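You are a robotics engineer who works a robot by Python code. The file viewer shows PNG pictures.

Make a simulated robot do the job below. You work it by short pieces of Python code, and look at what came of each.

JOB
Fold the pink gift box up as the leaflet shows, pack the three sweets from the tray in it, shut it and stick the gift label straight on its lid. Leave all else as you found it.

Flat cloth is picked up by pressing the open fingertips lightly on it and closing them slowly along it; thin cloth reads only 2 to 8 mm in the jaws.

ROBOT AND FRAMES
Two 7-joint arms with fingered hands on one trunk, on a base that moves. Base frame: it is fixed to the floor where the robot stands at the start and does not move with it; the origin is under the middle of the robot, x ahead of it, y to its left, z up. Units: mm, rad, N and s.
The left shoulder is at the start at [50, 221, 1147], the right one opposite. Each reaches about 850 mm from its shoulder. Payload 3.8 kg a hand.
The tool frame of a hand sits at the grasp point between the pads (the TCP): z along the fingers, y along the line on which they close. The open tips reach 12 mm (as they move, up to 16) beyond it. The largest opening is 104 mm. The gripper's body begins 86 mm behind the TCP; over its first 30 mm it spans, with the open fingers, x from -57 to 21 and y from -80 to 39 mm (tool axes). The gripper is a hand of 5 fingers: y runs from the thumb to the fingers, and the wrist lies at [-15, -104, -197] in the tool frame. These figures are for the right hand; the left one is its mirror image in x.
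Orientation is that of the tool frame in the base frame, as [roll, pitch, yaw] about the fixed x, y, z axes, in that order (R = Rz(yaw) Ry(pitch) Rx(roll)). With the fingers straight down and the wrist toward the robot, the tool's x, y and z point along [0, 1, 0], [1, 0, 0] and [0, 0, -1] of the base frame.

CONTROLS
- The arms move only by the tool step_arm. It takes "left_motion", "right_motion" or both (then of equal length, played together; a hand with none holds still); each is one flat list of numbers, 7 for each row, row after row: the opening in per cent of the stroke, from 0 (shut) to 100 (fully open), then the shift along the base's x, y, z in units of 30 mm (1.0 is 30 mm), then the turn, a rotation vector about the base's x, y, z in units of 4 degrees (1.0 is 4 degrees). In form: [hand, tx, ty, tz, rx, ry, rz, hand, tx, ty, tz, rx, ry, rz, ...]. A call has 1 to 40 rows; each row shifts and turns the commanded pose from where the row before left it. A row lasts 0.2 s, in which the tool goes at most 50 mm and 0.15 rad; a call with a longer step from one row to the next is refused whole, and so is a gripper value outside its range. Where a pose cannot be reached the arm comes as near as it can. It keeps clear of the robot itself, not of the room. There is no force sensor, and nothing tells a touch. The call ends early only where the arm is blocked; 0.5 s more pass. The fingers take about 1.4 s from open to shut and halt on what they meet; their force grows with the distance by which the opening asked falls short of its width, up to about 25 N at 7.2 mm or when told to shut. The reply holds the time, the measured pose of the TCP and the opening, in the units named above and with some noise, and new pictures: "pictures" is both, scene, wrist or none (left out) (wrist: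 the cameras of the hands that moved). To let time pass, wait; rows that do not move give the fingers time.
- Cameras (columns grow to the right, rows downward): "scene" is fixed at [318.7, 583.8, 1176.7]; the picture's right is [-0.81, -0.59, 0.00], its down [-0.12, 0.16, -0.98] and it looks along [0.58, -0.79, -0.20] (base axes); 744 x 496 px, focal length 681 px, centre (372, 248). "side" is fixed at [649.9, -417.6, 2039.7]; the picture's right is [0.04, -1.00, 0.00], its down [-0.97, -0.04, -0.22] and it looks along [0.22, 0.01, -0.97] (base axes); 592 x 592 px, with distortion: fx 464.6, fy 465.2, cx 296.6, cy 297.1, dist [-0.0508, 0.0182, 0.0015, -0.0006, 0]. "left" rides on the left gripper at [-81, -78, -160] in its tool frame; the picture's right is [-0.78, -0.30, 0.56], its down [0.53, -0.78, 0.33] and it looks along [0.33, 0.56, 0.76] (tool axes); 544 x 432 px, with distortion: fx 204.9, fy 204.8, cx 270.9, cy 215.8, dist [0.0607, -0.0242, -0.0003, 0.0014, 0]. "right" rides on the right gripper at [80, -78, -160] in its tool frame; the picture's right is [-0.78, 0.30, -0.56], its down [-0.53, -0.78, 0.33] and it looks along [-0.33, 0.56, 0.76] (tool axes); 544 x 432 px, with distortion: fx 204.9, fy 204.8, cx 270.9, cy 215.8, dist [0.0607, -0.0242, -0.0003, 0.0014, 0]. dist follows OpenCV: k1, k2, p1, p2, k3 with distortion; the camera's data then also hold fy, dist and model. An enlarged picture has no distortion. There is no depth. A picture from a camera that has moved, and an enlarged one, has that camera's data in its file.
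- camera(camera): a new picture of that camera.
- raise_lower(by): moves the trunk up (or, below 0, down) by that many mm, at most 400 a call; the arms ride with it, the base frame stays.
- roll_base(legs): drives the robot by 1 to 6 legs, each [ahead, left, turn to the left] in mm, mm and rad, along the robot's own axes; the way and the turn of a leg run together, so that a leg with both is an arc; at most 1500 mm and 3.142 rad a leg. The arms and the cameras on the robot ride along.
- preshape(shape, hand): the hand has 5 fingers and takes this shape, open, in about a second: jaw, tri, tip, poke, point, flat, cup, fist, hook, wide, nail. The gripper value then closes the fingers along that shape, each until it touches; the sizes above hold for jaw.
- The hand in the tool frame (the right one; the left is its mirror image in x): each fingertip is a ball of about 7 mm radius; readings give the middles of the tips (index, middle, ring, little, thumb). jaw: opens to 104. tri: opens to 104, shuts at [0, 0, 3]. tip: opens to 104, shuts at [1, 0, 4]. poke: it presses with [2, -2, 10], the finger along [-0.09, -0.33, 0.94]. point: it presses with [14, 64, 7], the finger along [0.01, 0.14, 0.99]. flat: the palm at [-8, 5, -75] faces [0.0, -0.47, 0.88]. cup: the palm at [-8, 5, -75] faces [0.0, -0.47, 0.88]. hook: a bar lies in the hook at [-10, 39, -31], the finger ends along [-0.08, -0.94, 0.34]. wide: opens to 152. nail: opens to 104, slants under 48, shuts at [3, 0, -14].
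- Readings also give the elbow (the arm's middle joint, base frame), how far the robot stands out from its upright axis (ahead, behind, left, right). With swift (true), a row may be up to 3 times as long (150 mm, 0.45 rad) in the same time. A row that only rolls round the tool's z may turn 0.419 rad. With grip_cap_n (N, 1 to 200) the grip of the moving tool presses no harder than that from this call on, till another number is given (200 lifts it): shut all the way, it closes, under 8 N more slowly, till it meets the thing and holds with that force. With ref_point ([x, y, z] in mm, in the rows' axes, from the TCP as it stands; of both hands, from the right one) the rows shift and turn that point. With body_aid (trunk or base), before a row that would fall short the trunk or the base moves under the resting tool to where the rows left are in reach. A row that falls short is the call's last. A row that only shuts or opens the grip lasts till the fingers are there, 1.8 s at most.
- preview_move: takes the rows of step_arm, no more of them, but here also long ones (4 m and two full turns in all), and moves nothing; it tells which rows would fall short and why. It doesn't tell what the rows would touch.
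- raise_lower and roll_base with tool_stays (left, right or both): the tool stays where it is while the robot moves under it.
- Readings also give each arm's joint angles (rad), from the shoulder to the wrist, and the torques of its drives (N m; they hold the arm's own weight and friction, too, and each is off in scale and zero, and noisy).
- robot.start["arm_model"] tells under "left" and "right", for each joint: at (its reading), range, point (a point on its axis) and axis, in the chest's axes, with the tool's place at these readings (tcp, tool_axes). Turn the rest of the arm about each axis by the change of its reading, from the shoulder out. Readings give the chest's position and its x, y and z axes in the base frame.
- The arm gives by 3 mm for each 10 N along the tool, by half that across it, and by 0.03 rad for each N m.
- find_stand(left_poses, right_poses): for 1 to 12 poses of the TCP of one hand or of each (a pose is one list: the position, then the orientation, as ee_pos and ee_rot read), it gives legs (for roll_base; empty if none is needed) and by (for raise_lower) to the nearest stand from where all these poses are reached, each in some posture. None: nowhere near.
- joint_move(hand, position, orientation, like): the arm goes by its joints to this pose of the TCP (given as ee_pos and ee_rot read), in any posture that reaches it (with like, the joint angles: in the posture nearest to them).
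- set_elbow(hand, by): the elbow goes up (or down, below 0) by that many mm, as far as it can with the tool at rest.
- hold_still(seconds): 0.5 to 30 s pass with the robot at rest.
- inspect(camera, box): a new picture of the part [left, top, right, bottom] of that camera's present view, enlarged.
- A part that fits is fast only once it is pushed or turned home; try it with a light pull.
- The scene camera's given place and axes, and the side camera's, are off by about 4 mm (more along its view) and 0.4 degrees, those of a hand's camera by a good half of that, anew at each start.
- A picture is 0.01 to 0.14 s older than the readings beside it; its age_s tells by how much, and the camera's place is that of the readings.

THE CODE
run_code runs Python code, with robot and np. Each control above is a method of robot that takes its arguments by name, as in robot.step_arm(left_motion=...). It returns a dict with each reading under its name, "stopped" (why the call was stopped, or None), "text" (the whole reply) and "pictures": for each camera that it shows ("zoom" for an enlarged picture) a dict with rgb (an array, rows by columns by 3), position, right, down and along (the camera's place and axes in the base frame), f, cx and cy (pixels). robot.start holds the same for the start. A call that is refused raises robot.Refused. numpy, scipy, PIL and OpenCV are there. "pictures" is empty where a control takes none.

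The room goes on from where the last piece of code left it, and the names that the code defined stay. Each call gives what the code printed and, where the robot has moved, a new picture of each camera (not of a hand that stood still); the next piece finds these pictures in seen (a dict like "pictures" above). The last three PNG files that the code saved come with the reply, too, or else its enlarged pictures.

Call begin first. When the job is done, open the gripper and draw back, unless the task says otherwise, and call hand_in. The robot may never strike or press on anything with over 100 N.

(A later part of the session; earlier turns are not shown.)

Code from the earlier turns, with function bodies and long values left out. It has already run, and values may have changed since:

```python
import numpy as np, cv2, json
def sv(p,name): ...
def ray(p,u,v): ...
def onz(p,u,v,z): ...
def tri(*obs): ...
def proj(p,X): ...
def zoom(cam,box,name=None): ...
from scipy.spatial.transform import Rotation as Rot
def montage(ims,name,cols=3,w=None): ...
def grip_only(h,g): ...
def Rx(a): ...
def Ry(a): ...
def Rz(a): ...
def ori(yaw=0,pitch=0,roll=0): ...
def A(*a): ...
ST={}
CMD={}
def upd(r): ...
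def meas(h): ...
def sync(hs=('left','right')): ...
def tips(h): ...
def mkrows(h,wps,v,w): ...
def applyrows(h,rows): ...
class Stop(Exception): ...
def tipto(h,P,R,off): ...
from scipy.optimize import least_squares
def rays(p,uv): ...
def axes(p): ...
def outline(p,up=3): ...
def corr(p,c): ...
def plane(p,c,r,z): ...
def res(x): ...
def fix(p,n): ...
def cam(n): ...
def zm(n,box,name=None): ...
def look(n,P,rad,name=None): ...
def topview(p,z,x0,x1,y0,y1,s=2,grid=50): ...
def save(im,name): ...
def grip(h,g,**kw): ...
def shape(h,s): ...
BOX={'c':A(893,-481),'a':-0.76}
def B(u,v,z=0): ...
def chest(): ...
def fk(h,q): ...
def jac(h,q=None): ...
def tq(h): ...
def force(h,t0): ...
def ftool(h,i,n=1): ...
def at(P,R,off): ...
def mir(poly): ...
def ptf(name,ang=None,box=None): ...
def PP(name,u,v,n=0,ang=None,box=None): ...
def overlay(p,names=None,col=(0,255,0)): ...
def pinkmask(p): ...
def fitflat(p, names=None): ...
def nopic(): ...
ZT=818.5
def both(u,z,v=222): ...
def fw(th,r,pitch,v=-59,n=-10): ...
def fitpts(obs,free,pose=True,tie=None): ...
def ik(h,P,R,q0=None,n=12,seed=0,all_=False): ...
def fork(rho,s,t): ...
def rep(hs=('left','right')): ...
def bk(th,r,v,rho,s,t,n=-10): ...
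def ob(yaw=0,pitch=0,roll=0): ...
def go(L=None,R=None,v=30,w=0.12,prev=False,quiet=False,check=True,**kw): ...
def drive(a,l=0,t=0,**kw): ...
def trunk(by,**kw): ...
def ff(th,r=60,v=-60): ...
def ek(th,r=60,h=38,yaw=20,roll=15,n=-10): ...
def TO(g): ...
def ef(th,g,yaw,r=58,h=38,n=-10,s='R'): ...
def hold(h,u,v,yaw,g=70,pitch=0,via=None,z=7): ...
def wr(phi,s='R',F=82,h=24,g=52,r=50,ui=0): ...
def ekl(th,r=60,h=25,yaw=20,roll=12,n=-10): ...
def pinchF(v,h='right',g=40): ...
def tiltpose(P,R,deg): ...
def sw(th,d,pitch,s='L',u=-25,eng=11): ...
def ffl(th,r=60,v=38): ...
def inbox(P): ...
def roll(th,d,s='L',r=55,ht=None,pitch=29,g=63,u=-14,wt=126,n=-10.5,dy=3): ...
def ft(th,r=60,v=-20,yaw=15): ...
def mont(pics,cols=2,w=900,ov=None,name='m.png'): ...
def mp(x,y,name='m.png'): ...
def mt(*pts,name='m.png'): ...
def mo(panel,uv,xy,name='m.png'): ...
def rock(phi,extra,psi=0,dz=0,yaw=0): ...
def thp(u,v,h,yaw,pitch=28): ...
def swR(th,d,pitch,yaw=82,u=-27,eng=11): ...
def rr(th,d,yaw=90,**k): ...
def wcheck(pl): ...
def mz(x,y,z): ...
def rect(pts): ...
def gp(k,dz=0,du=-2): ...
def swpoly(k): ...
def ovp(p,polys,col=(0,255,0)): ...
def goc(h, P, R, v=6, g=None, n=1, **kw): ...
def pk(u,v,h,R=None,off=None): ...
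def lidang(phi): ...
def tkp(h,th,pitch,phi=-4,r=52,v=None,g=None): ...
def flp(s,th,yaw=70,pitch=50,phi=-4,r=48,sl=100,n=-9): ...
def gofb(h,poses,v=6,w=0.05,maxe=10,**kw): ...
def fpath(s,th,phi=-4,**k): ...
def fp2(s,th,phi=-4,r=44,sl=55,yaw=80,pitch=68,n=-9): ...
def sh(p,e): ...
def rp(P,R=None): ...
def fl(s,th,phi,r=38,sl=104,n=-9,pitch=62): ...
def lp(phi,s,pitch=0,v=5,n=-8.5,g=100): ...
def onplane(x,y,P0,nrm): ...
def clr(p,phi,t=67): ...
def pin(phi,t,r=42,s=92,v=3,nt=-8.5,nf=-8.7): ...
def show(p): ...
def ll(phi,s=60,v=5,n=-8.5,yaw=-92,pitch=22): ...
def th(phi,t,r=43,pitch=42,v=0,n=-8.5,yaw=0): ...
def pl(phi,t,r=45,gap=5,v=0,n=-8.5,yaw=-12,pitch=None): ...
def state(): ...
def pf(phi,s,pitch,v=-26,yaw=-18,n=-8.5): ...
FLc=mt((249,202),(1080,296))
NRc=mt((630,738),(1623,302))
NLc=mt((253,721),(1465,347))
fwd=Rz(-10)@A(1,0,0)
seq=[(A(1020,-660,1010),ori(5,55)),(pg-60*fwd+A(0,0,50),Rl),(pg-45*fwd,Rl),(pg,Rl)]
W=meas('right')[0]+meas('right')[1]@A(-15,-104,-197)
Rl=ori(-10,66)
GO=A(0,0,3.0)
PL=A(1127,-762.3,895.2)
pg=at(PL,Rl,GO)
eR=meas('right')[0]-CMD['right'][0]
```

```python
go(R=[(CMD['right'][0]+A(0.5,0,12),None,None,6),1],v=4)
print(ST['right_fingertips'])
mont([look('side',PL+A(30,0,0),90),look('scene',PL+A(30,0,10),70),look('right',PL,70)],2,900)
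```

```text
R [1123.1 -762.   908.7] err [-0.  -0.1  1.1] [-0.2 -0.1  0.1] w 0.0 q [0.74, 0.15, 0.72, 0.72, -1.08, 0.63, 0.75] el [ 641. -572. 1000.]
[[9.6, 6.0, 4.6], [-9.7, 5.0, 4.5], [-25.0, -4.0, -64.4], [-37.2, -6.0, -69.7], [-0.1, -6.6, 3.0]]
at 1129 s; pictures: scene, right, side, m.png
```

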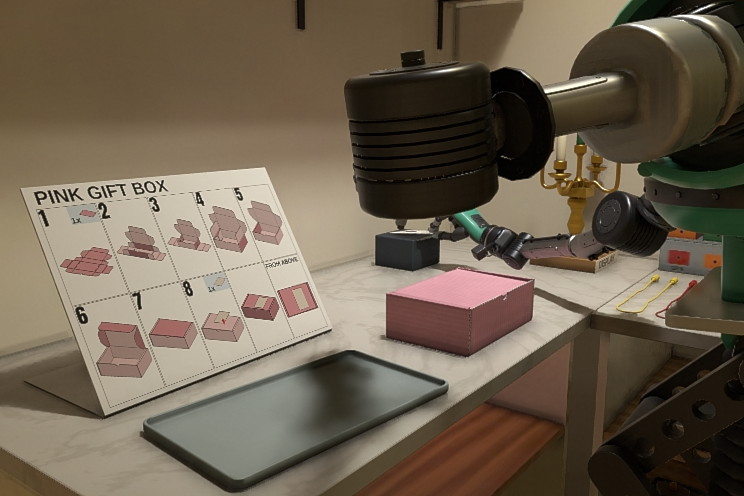

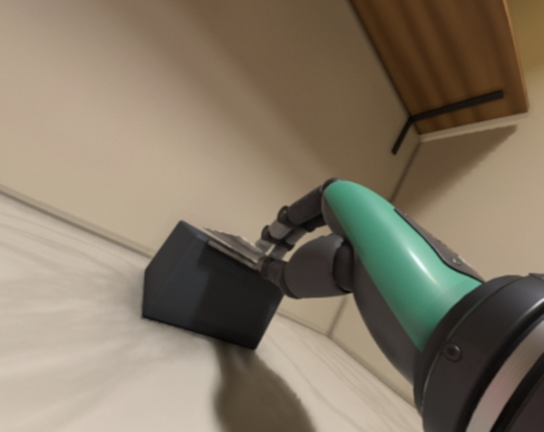

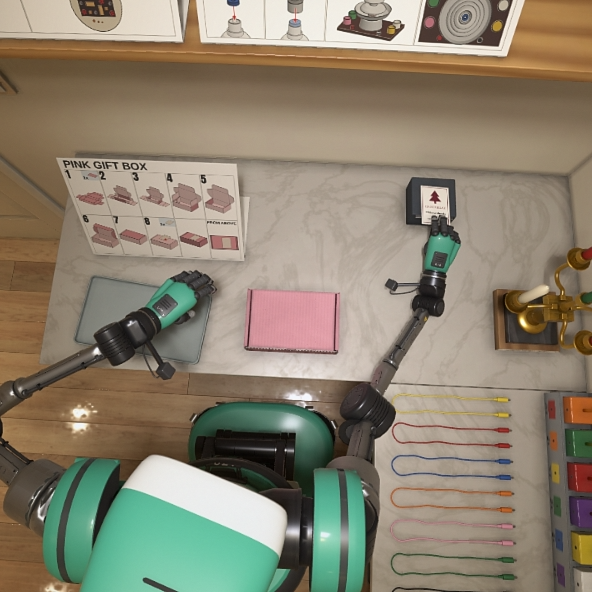

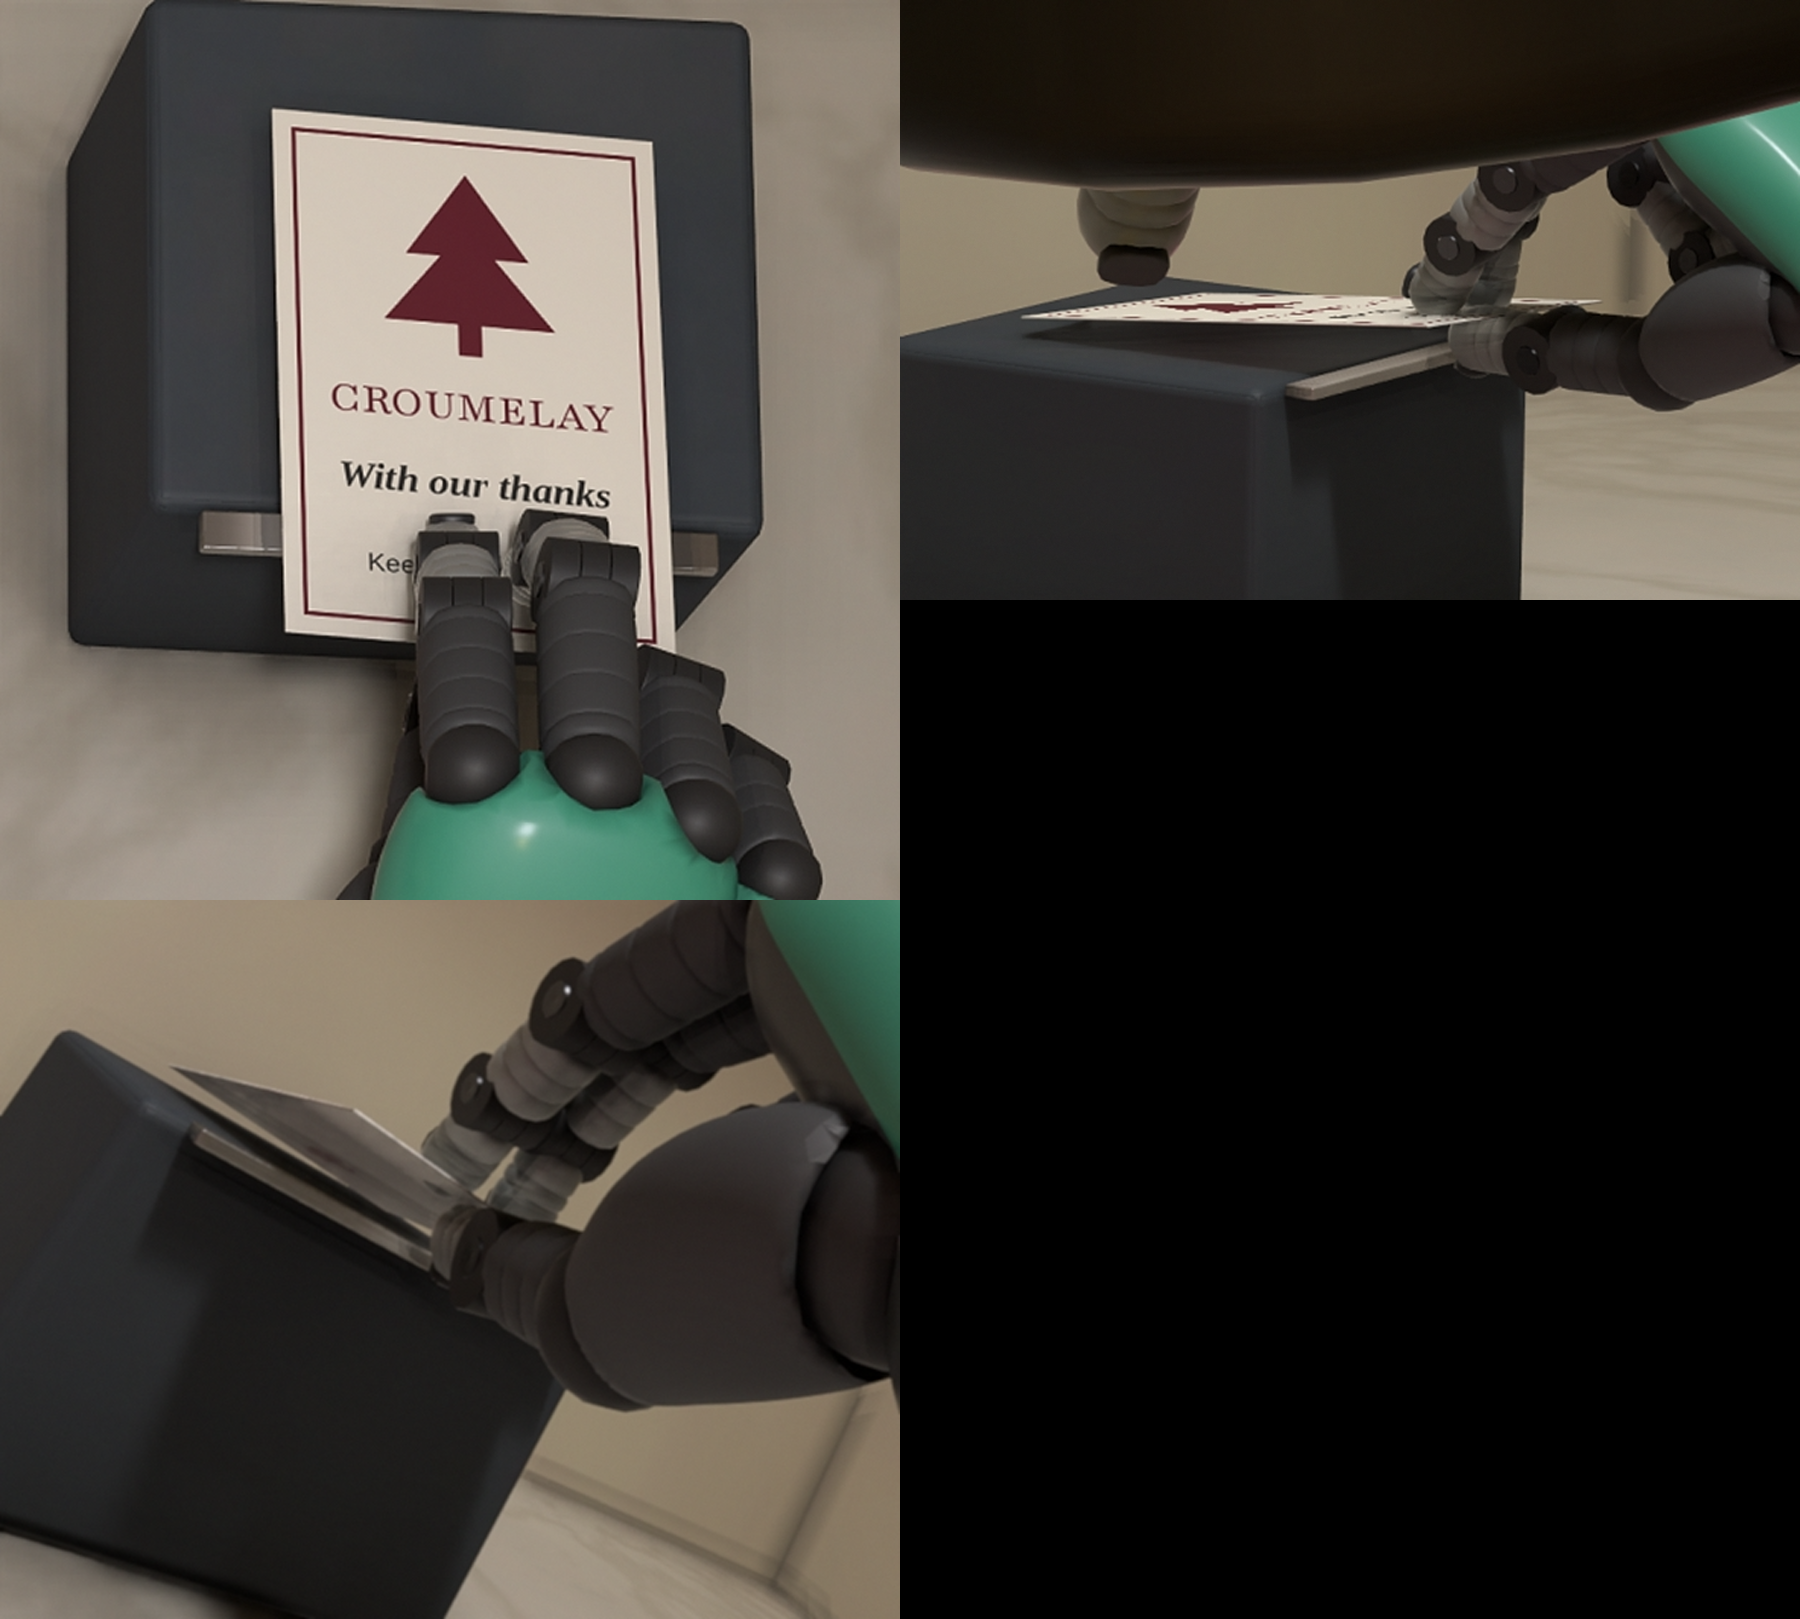

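```python
go(R=[(CMD['right'][0]+A(4,0,30),None,None,7),(CMD['right'][0]+A(4,0,70),None,None,6),2],v=8)
print(ST['right_fingertips'])
P=meas('right')[0]
mont([look('side',P+A(40,0,0),90),look('scene',P+A(40,0,-15),80),look('right',P+A(40,0,-10),90),look('left',P+A(40,0,-10),90)],2,900)
```

```text
R [1128.  -760.9  978.5] err [0.9 1.  0.9] [-0.2 -0.1  0.1] w 0.0 q [0.67, 0.16, 0.56, 1.01, -1.25, 0.43, 1.11] el [ 627. -574.  986.]
[[9.6, 6.0, 4.6], [-8.5, 5.3, 3.9], [-25.0, -4.0, -64.4], [-37.2, -6.0, -69.7], [0.1, -5.9, 2.8]]
at 1132 s; pictures: scene, right, side, m.png
```

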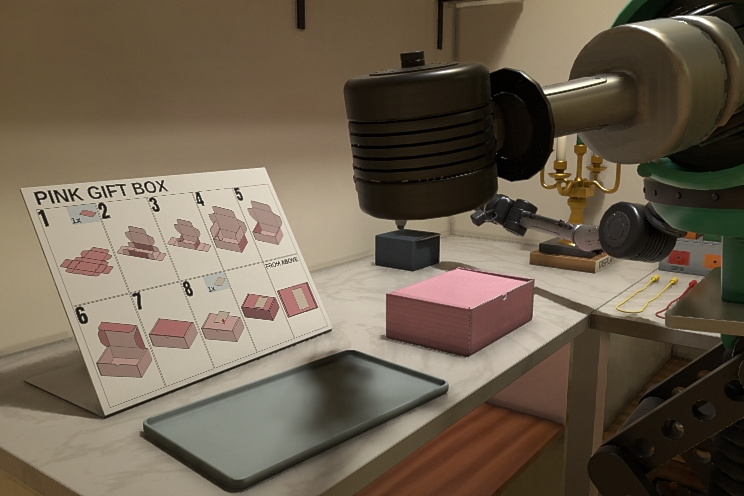

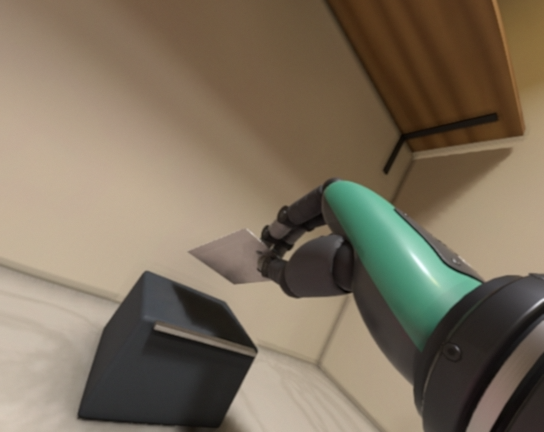

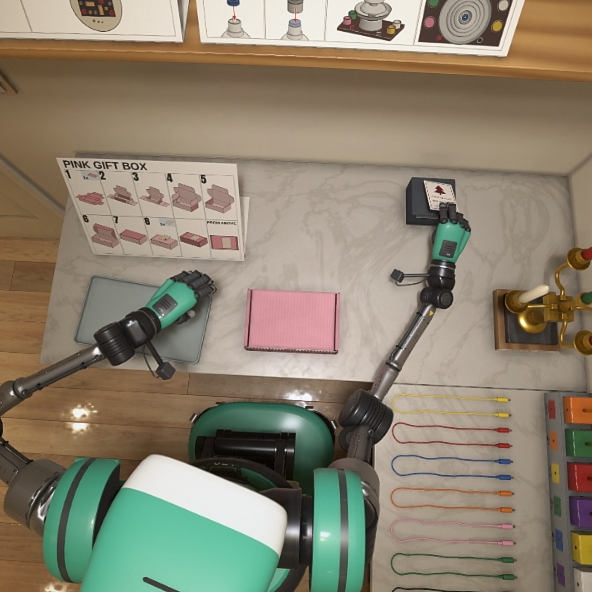

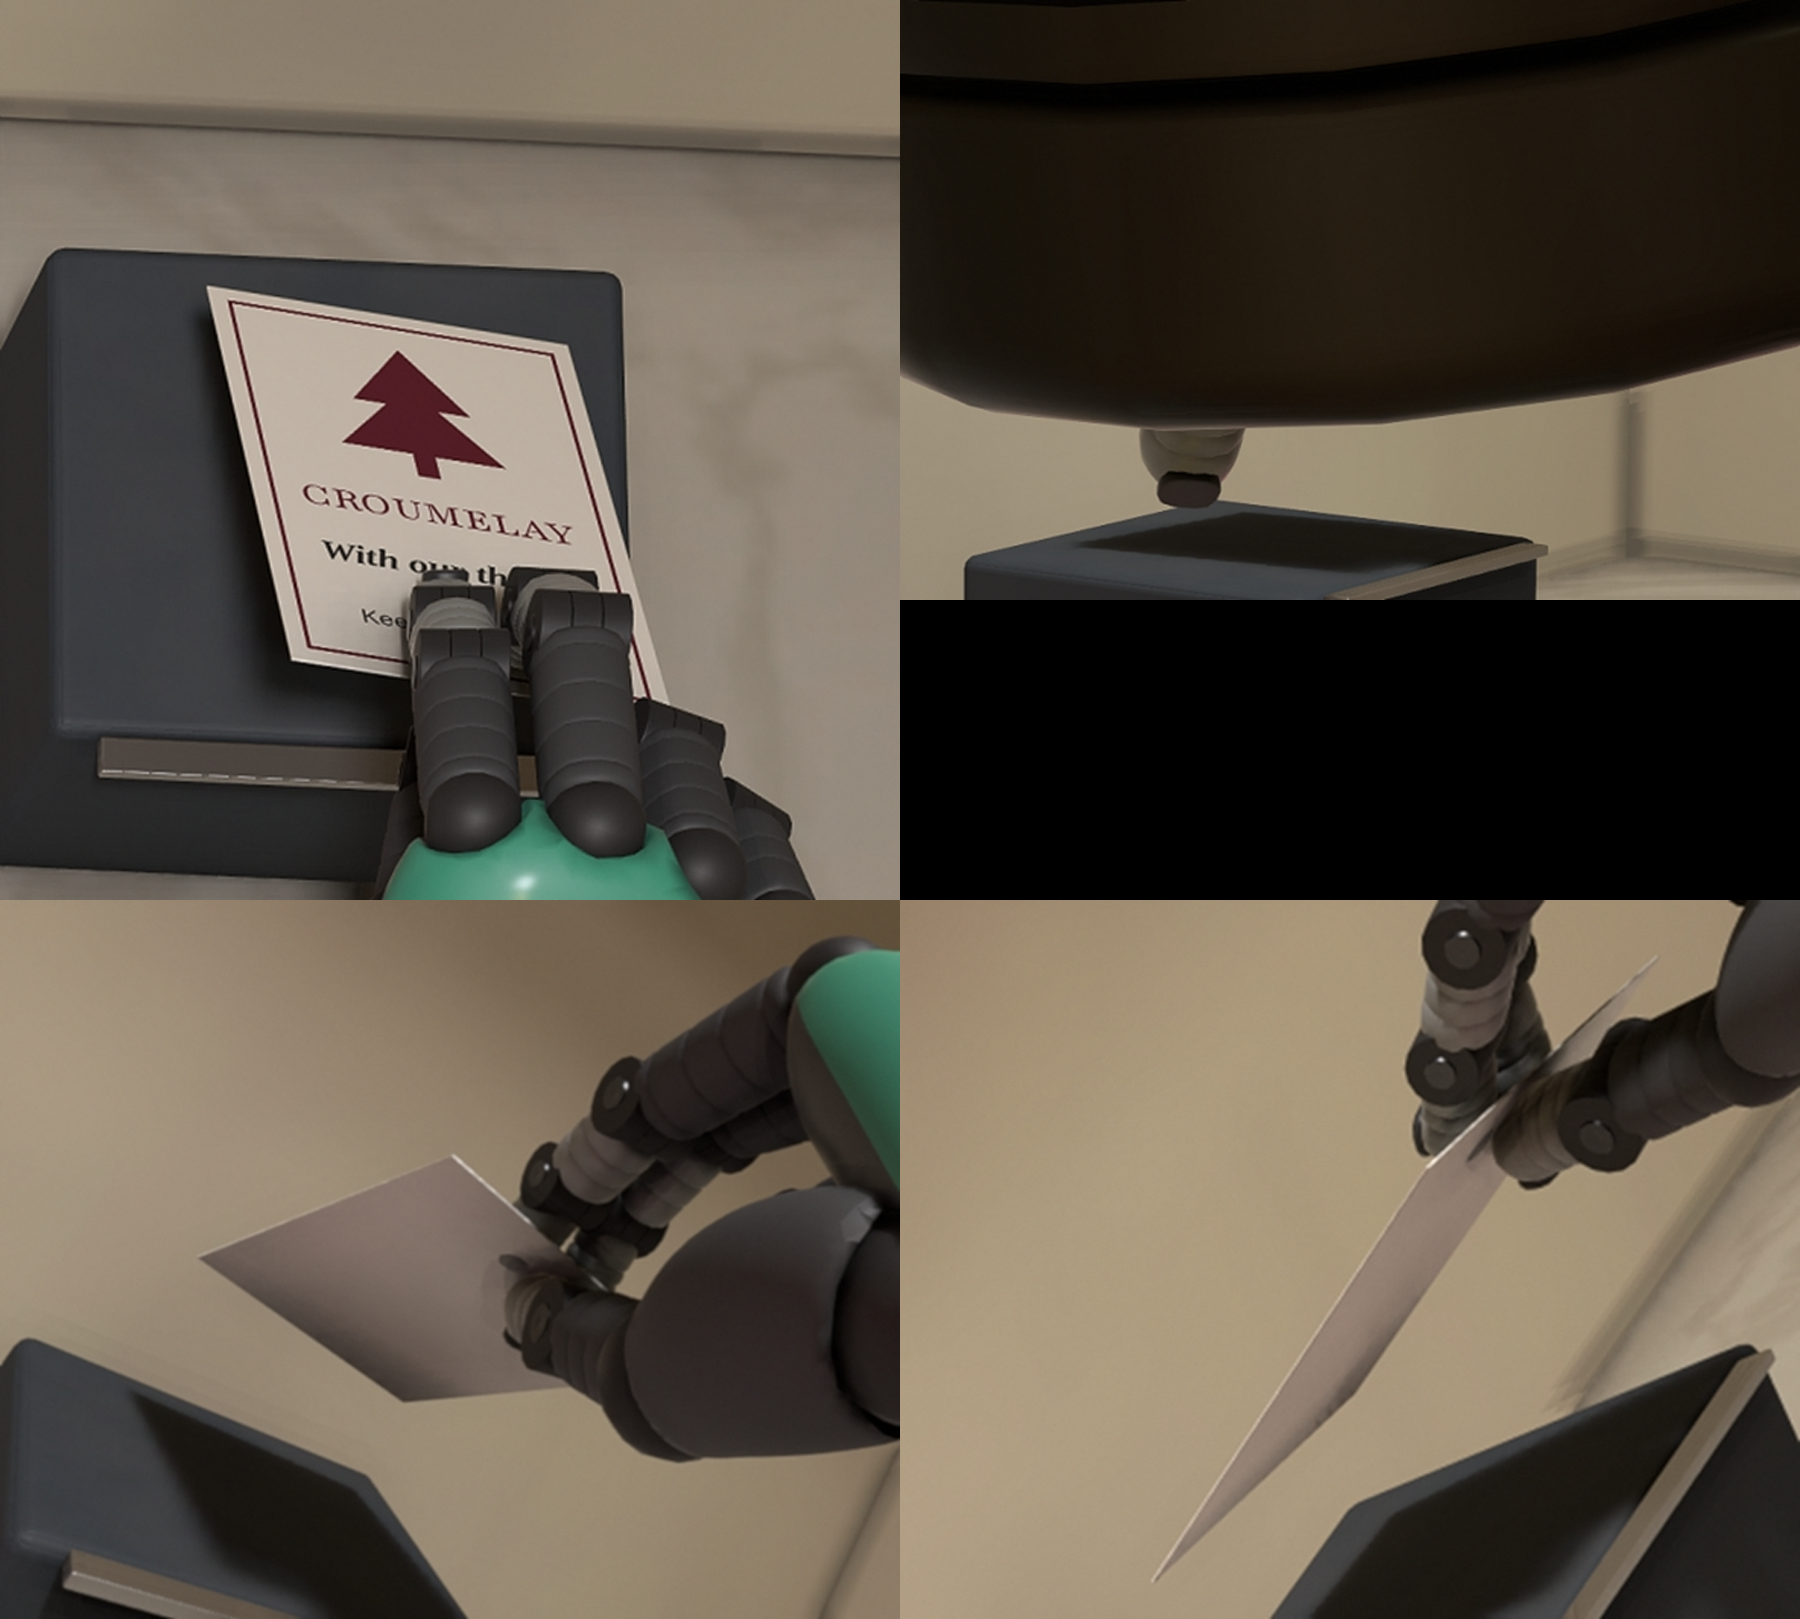

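```python
LC={'FL':A(57,38,0),'FR':A(57,-38,0),'NL':A(-57,38,0),'NR':A(-57,-38,0)}
def fitlab(obs,x0):
    ob_=[(k,)+mp(*xy) for k,xy in obs]
    def f(x):
        R=Rot.from_rotvec(x[3:]).as_matrix(); o=[]
        for k,p,u,v in ob_:
            X=x[:3]+R@LC[k]; d=(X-p['position'])@p['along']; o+=list((proj(p,X)[0]-np.array([u,v]))*d/p['f'])
        return o
    s=least_squares(f,x0); R=Rot.from_rotvec(s.x[3:]).as_matrix()
    print('c',s.x[:3].round(1),'yaw,pitch,roll',Rot.from_matrix(R).as_euler('ZYX',degrees=True).round(1),'res',np.linalg.norm(s.fun.reshape(-1,2),axis=1).round(1)); return s.x[:3],R
cl,Rlab=fitlab([('FL',(207,286)),('FR',(568,345)),('NL',(291,659)),('NL',(453,1155)),('FL',(199,1257)),('FR',(404,1401)),('NL',(1428,1166)),('FL',(1152,1583)),('FR',(1355,1393)),('NR',(1658,956))],np.r_[P+A(40,0,-20),0,0.4,0])
P,R=meas('right'); LT=(R.T@(cl-P),R.T@Rlab); print(LT[0].round(1),LT[1].round(3))
print('tips in label',[(Rlab.T@(x-cl)).round(1) for x in tips('right')])
nopic()
```

```text
c [1167.9 -762.6  958.9] yaw,pitch,roll [ 0.1 26.4  8.5] res [1.2 1.1 1.1 2.5 1.9 2.6 1.6 2.4 2.  1. ]
[ 5.3 -1.8 44.1] [[ 0.2  1.  -0.1]
 [-0.   0.1  1. ]
 [ 1.  -0.2  0.1]]
tips in label [array([-38.7,  10.9,   5.1]), array([-42.2,  -6.8,   5.6]), array([-111.7,  -13.4,   -6.6]), array([-118.8,  -24.7,   -8.1]), array([-41.4,   0.9,  -6.2])]
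at 1132 s; pictures: a.png
```

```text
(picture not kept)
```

```python
for xy in [(1535,1188),(1615,1170),(1650,1135),(1720,1100),(1780,1095)]:
    X=onplane(*xy,cl,Rlab[:,1]); print(xy,(Rlab.T@(X-cl)).round())
def labpose(tau,dh=0,du_=0,v=-19.7,yaw=0):
    Rb_=Rz(BOX['a']+yaw)@Ry(tau); far=B(57+du_,v,76+dh); c_=far-Rb_@A(57,0,0)
    R=Rb_@LT[1].T; return (c_-R@LT[0],R)
grip('left',100); shape('left','poke'); go(L=[(None,None,0),6],quiet=True)
go(R=[(A(1040,-660,1030),ori(-8,64))],v=15)
drive(-110)
p=labpose(16,60); print(p[0], p[0]+p[1]@A(-15,-104,-197))
go(R=[(p[0]+A(0,0,25),p[1]),p,labpose(14,0),(labpose(14,0)[0]+A(-40,0,4),None)],prev=True)
nopic()
```

```text
(1535, 1188) [-39.  -0. -12.]
(1615, 1170) [-53.  -0. -22.]
(1650, 1135) [-63.  -0. -24.]
(1720, 1100) [-76.  -0. -30.]
(1780, 1095) [-84.  -0. -38.]
R [1041.2 -659.1 1029.9] err [ 1.2  0.9 -0.1] [0.1 0.1 0.4] w 0.0 q [0.17, 0.69, -0.1, 1.78, -0.93, -0.34, 1.58] el [ 498. -692.  988.]
None [303.3, -284.2, -0.005]
[ 811.3 -416.7  982. ] [ 595.7 -408.4  924.8]
16 rows: every row is in reach
at 1145 s; pictures: scene, right, left, side, a.png
```

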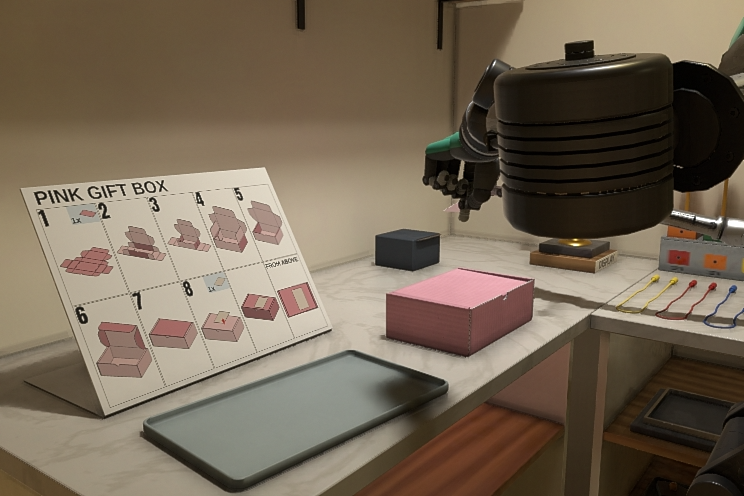

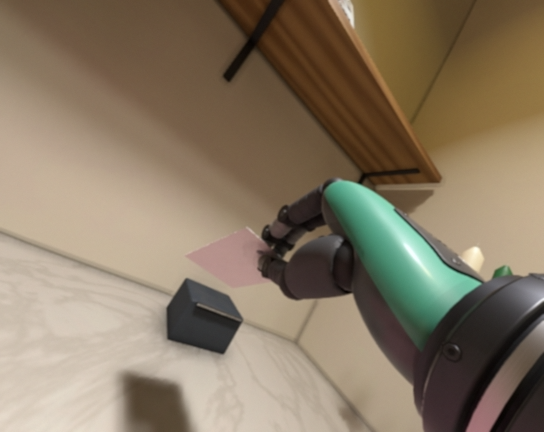

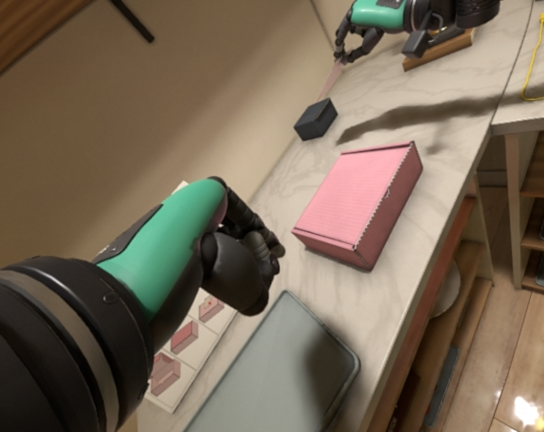

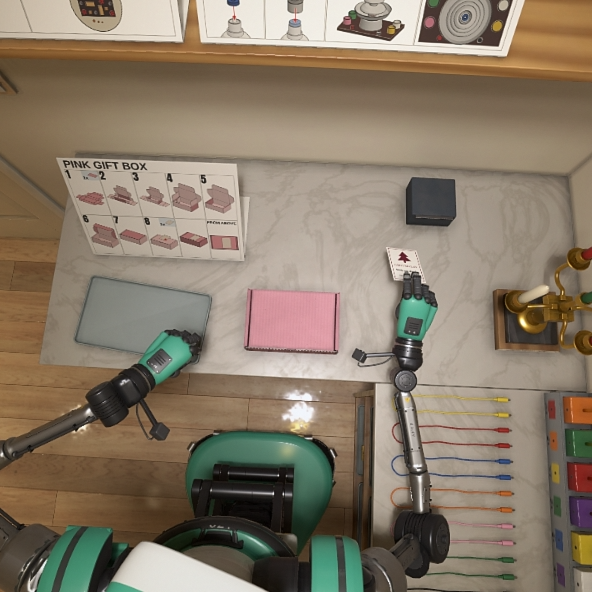

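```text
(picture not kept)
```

```python
p=labpose(15,70)
Lw=pk(20,150,170,ob(-72,35))
go(R=[(p[0]+A(30,-60,25),p[1]),p],L=[Lw],v=18)
go(R=[labpose(15,25),2],v=10)
c=B(0,-20,105)
mont([look('side',c,140),look('scene',c,110),look('right',c,110),look('left',c,110)],2,900)
```

```text
L [ 872.8 -243.6  989.4] err [-0.4  0.4 -0.3] [-0.  -0.2  0.1] w 0.0 q [1.0, 0.72, -0.96, 1.46, 2.11, -0.78, -1.11] el [ 539.  107. 1076.]
R [ 811.2 -416.6  992.5] err [0.3 0.1 2.2] [-0.2 -0.2 -0. ] w 0.0 q [-0.08, 0.32, -0.51, 1.97, -1.95, -0.73, 1.83] el [ 316. -585.  924.]
R [ 810.  -414.8  946.2] err [-0.9  1.9  0.9] [-0.2 -0.2  0. ] w 0.0 q [-0.05, 0.35, -0.57, 1.82, -2.03, -0.84, 1.97] el [ 324. -587.  927.]
at 1150 s; pictures: scene, right, left, side, m.png
```

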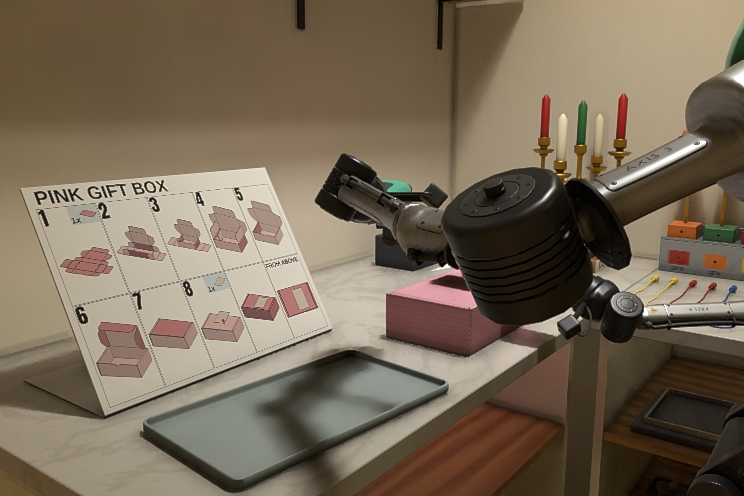

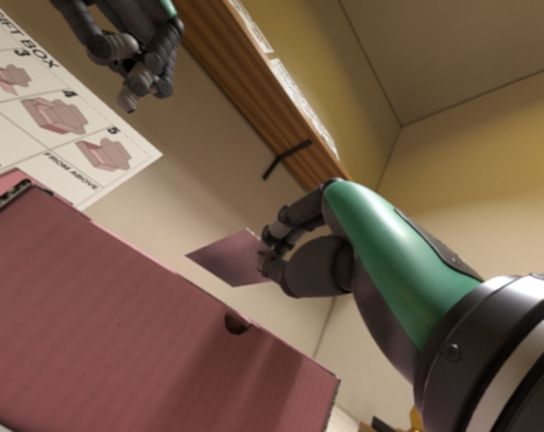

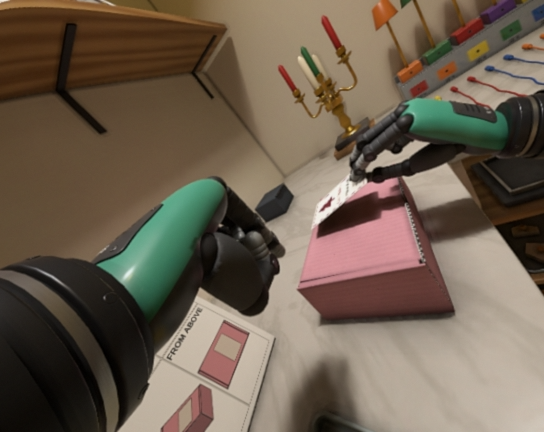

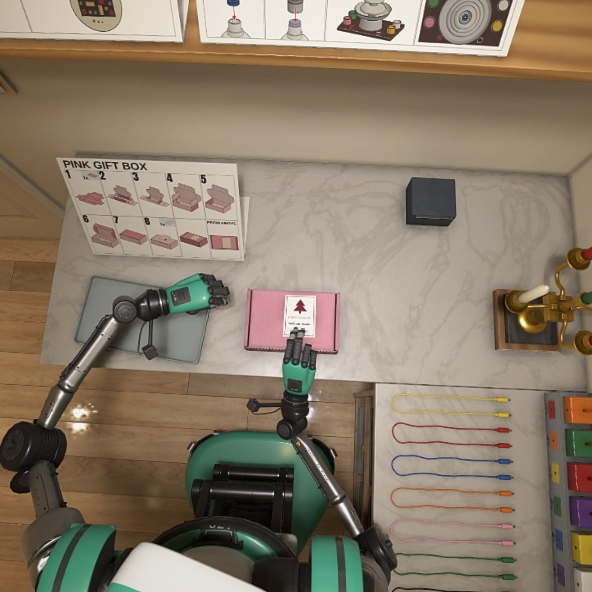

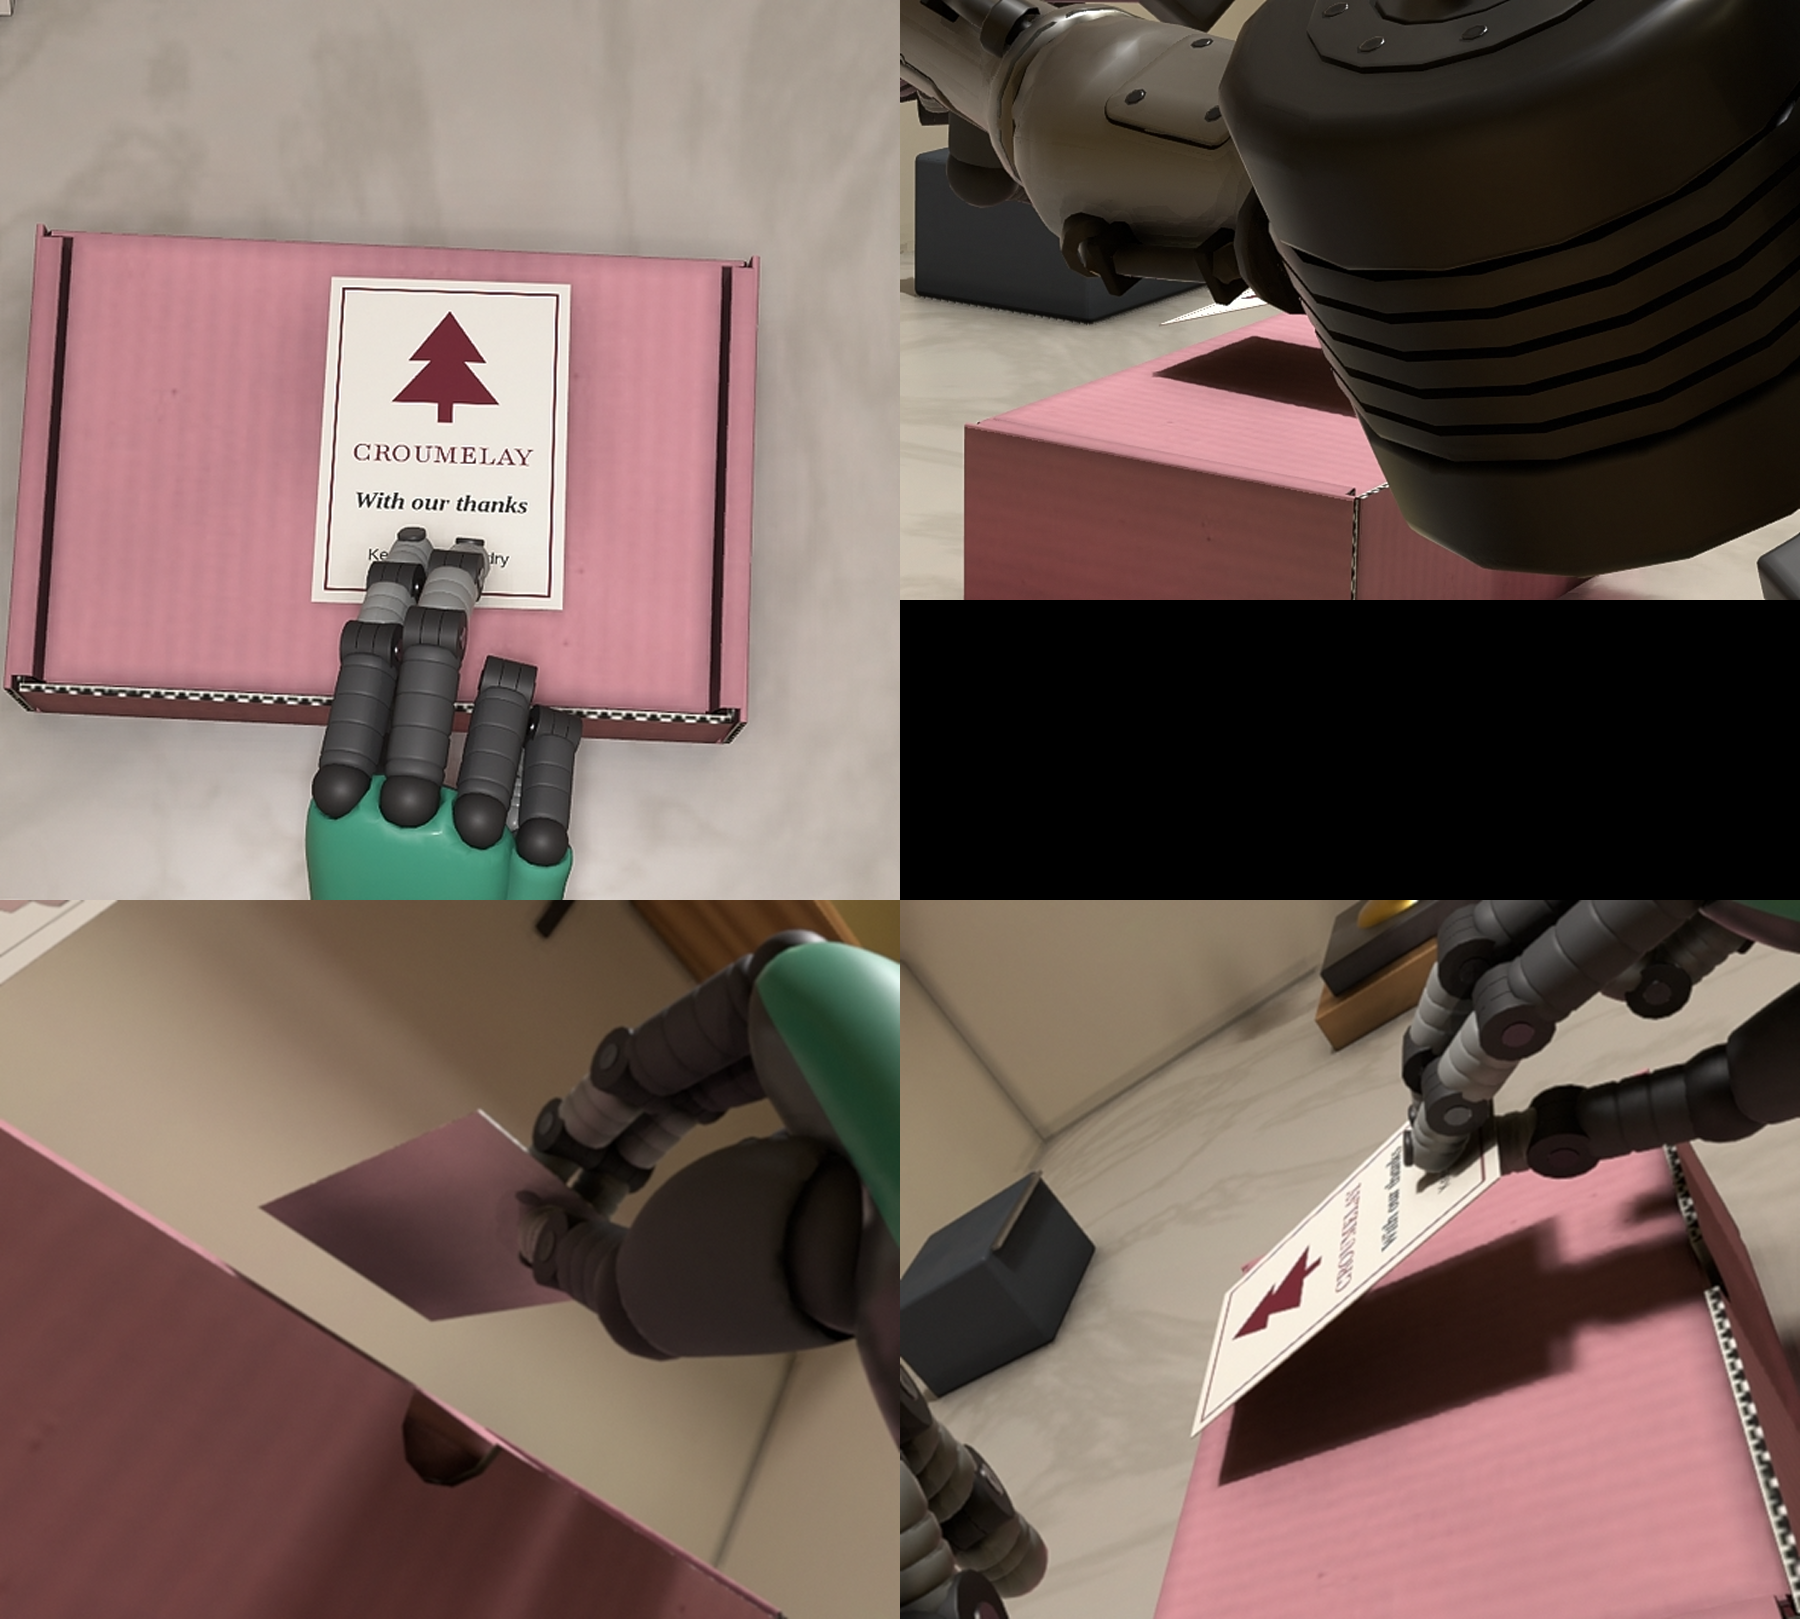

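```python
def boxtop(pts,z=75.5):
    Q=np.array([mz(x,y,ZT+z) for x,y in pts]); print(Q.round(1).tolist())
    BLc,BRc,FRc_,FLc_=Q; cen=Q.mean(0)
    d1=(BLc-BRc)+(FLc_-FRc_); d2=(BLc-FLc_)+(BRc-FRc_)
    a1=np.degrees(np.arctan2(-d1[0],d1[1])); a2=np.degrees(np.arctan2(d2[1],d2[0])); print('centre',cen.round(1),'angles',round(a1,2),round(a2,2),'size',np.linalg.norm(d1)/2,np.linalg.norm(d2)/2); return cen,(a1*3+a2)/4
cen,a_=boxtop([(38,225),(759,257),(746,722),(5,689)])
BOX['c']=cen[:2]; BOX['a']=a_
cl,Rlab=fitlab([('FL',(332,277)),('FR',(571,285)),('NL',(312,601)),('NR',(562,610)),('FL',(1159,324)),('NL',(479,1109)),('FL',(259,1207)),('FR',(434,1321)),('FL',(1191,1438)),('FR',(1223,1293)),('NL',(1501,1176))],np.r_[B(0,-20,115),0,0.3,0])
for k in LC: print(k,inbox(cl+Rlab@LC[k]))
P,R=meas('right'); LT=(R.T@(cl-P),R.T@Rlab); print(LT[0].round(1))
print('tips in label',[(Rlab.T@(x-cl)).round(1) for x in tips('right')])
nopic()
```

```text
[[927.9, -282.1, 894.0], [926.0, -516.4, 894.0], [775.3, -515.0, 894.0], [776.8, -281.1, 894.0]]
centre [ 851.5 -398.6  894. ] angles -0.4 -0.46 size 234.07533159242374 150.88976783145915
c [ 855.3 -417.1  931.6] yaw,pitch,roll [-0.3 17.2 -1.3] res [0.4 0.5 0.  0.4 0.9 0.7 1.2 0.9 0.4 1.2 1. ]
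FL [58.1 19.7 95.5]
FR [ 58.8 -56.3  97.1]
NL [-50.8  19.5 129.2]
NR [-50.1 -56.5 130.8]
[ 5.7 -5.  47.1]
tips in label [array([-43.5,  10.3,   5.9]), array([-45.1,  -7.2,   6.7]), array([-114.6,  -12.9,   -8.7]), array([-121.6,  -24.2,  -10.6]), array([-44.5,   0.7,  -5. ])]
at 1150 s; pictures: a.png
```

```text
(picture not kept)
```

```python
eR=meas('right')[0]-CMD['right'][0]; dR=meas('right')[1]@CMD['right'][1].T
def lpc(tau,dh,**k):
    p=labpose(tau,dh,**k); return (p[0]-eR,dR.T@p[1])
Rp2=ob(-80,24)
go(R=[lpc(16,10),lpc(16,2)+(None,3),1],L=[pk(46,40,150,Rp2),pk(45,-19.7,115,Rp2)],v=16)
c=B(0,-20,95)
mont([look('side',c,140),look('scene',c,110),look('right',c,110),look('left',c,90)],2,900)
```

```text
L [ 896.4 -413.6  935.4] err [-1.   0.4 -0.2] [-0.1 -0.   0.1] w 0.0 q [1.22, 0.14, -1.17, 0.89, 1.93, -0.84, -1.11] el [ 609.  -51. 1094.]
R [ 809.1 -417.1  925.4] err [0.3 0.8 0.5] [ 0.1 -0.2 -0.1] w 0.0 q [-0.03, 0.33, -0.6, 1.74, -2.09, -0.92, 2.06] el [ 330. -589.  925.]
at 1153 s; pictures: scene, right, left, side, m.png
```

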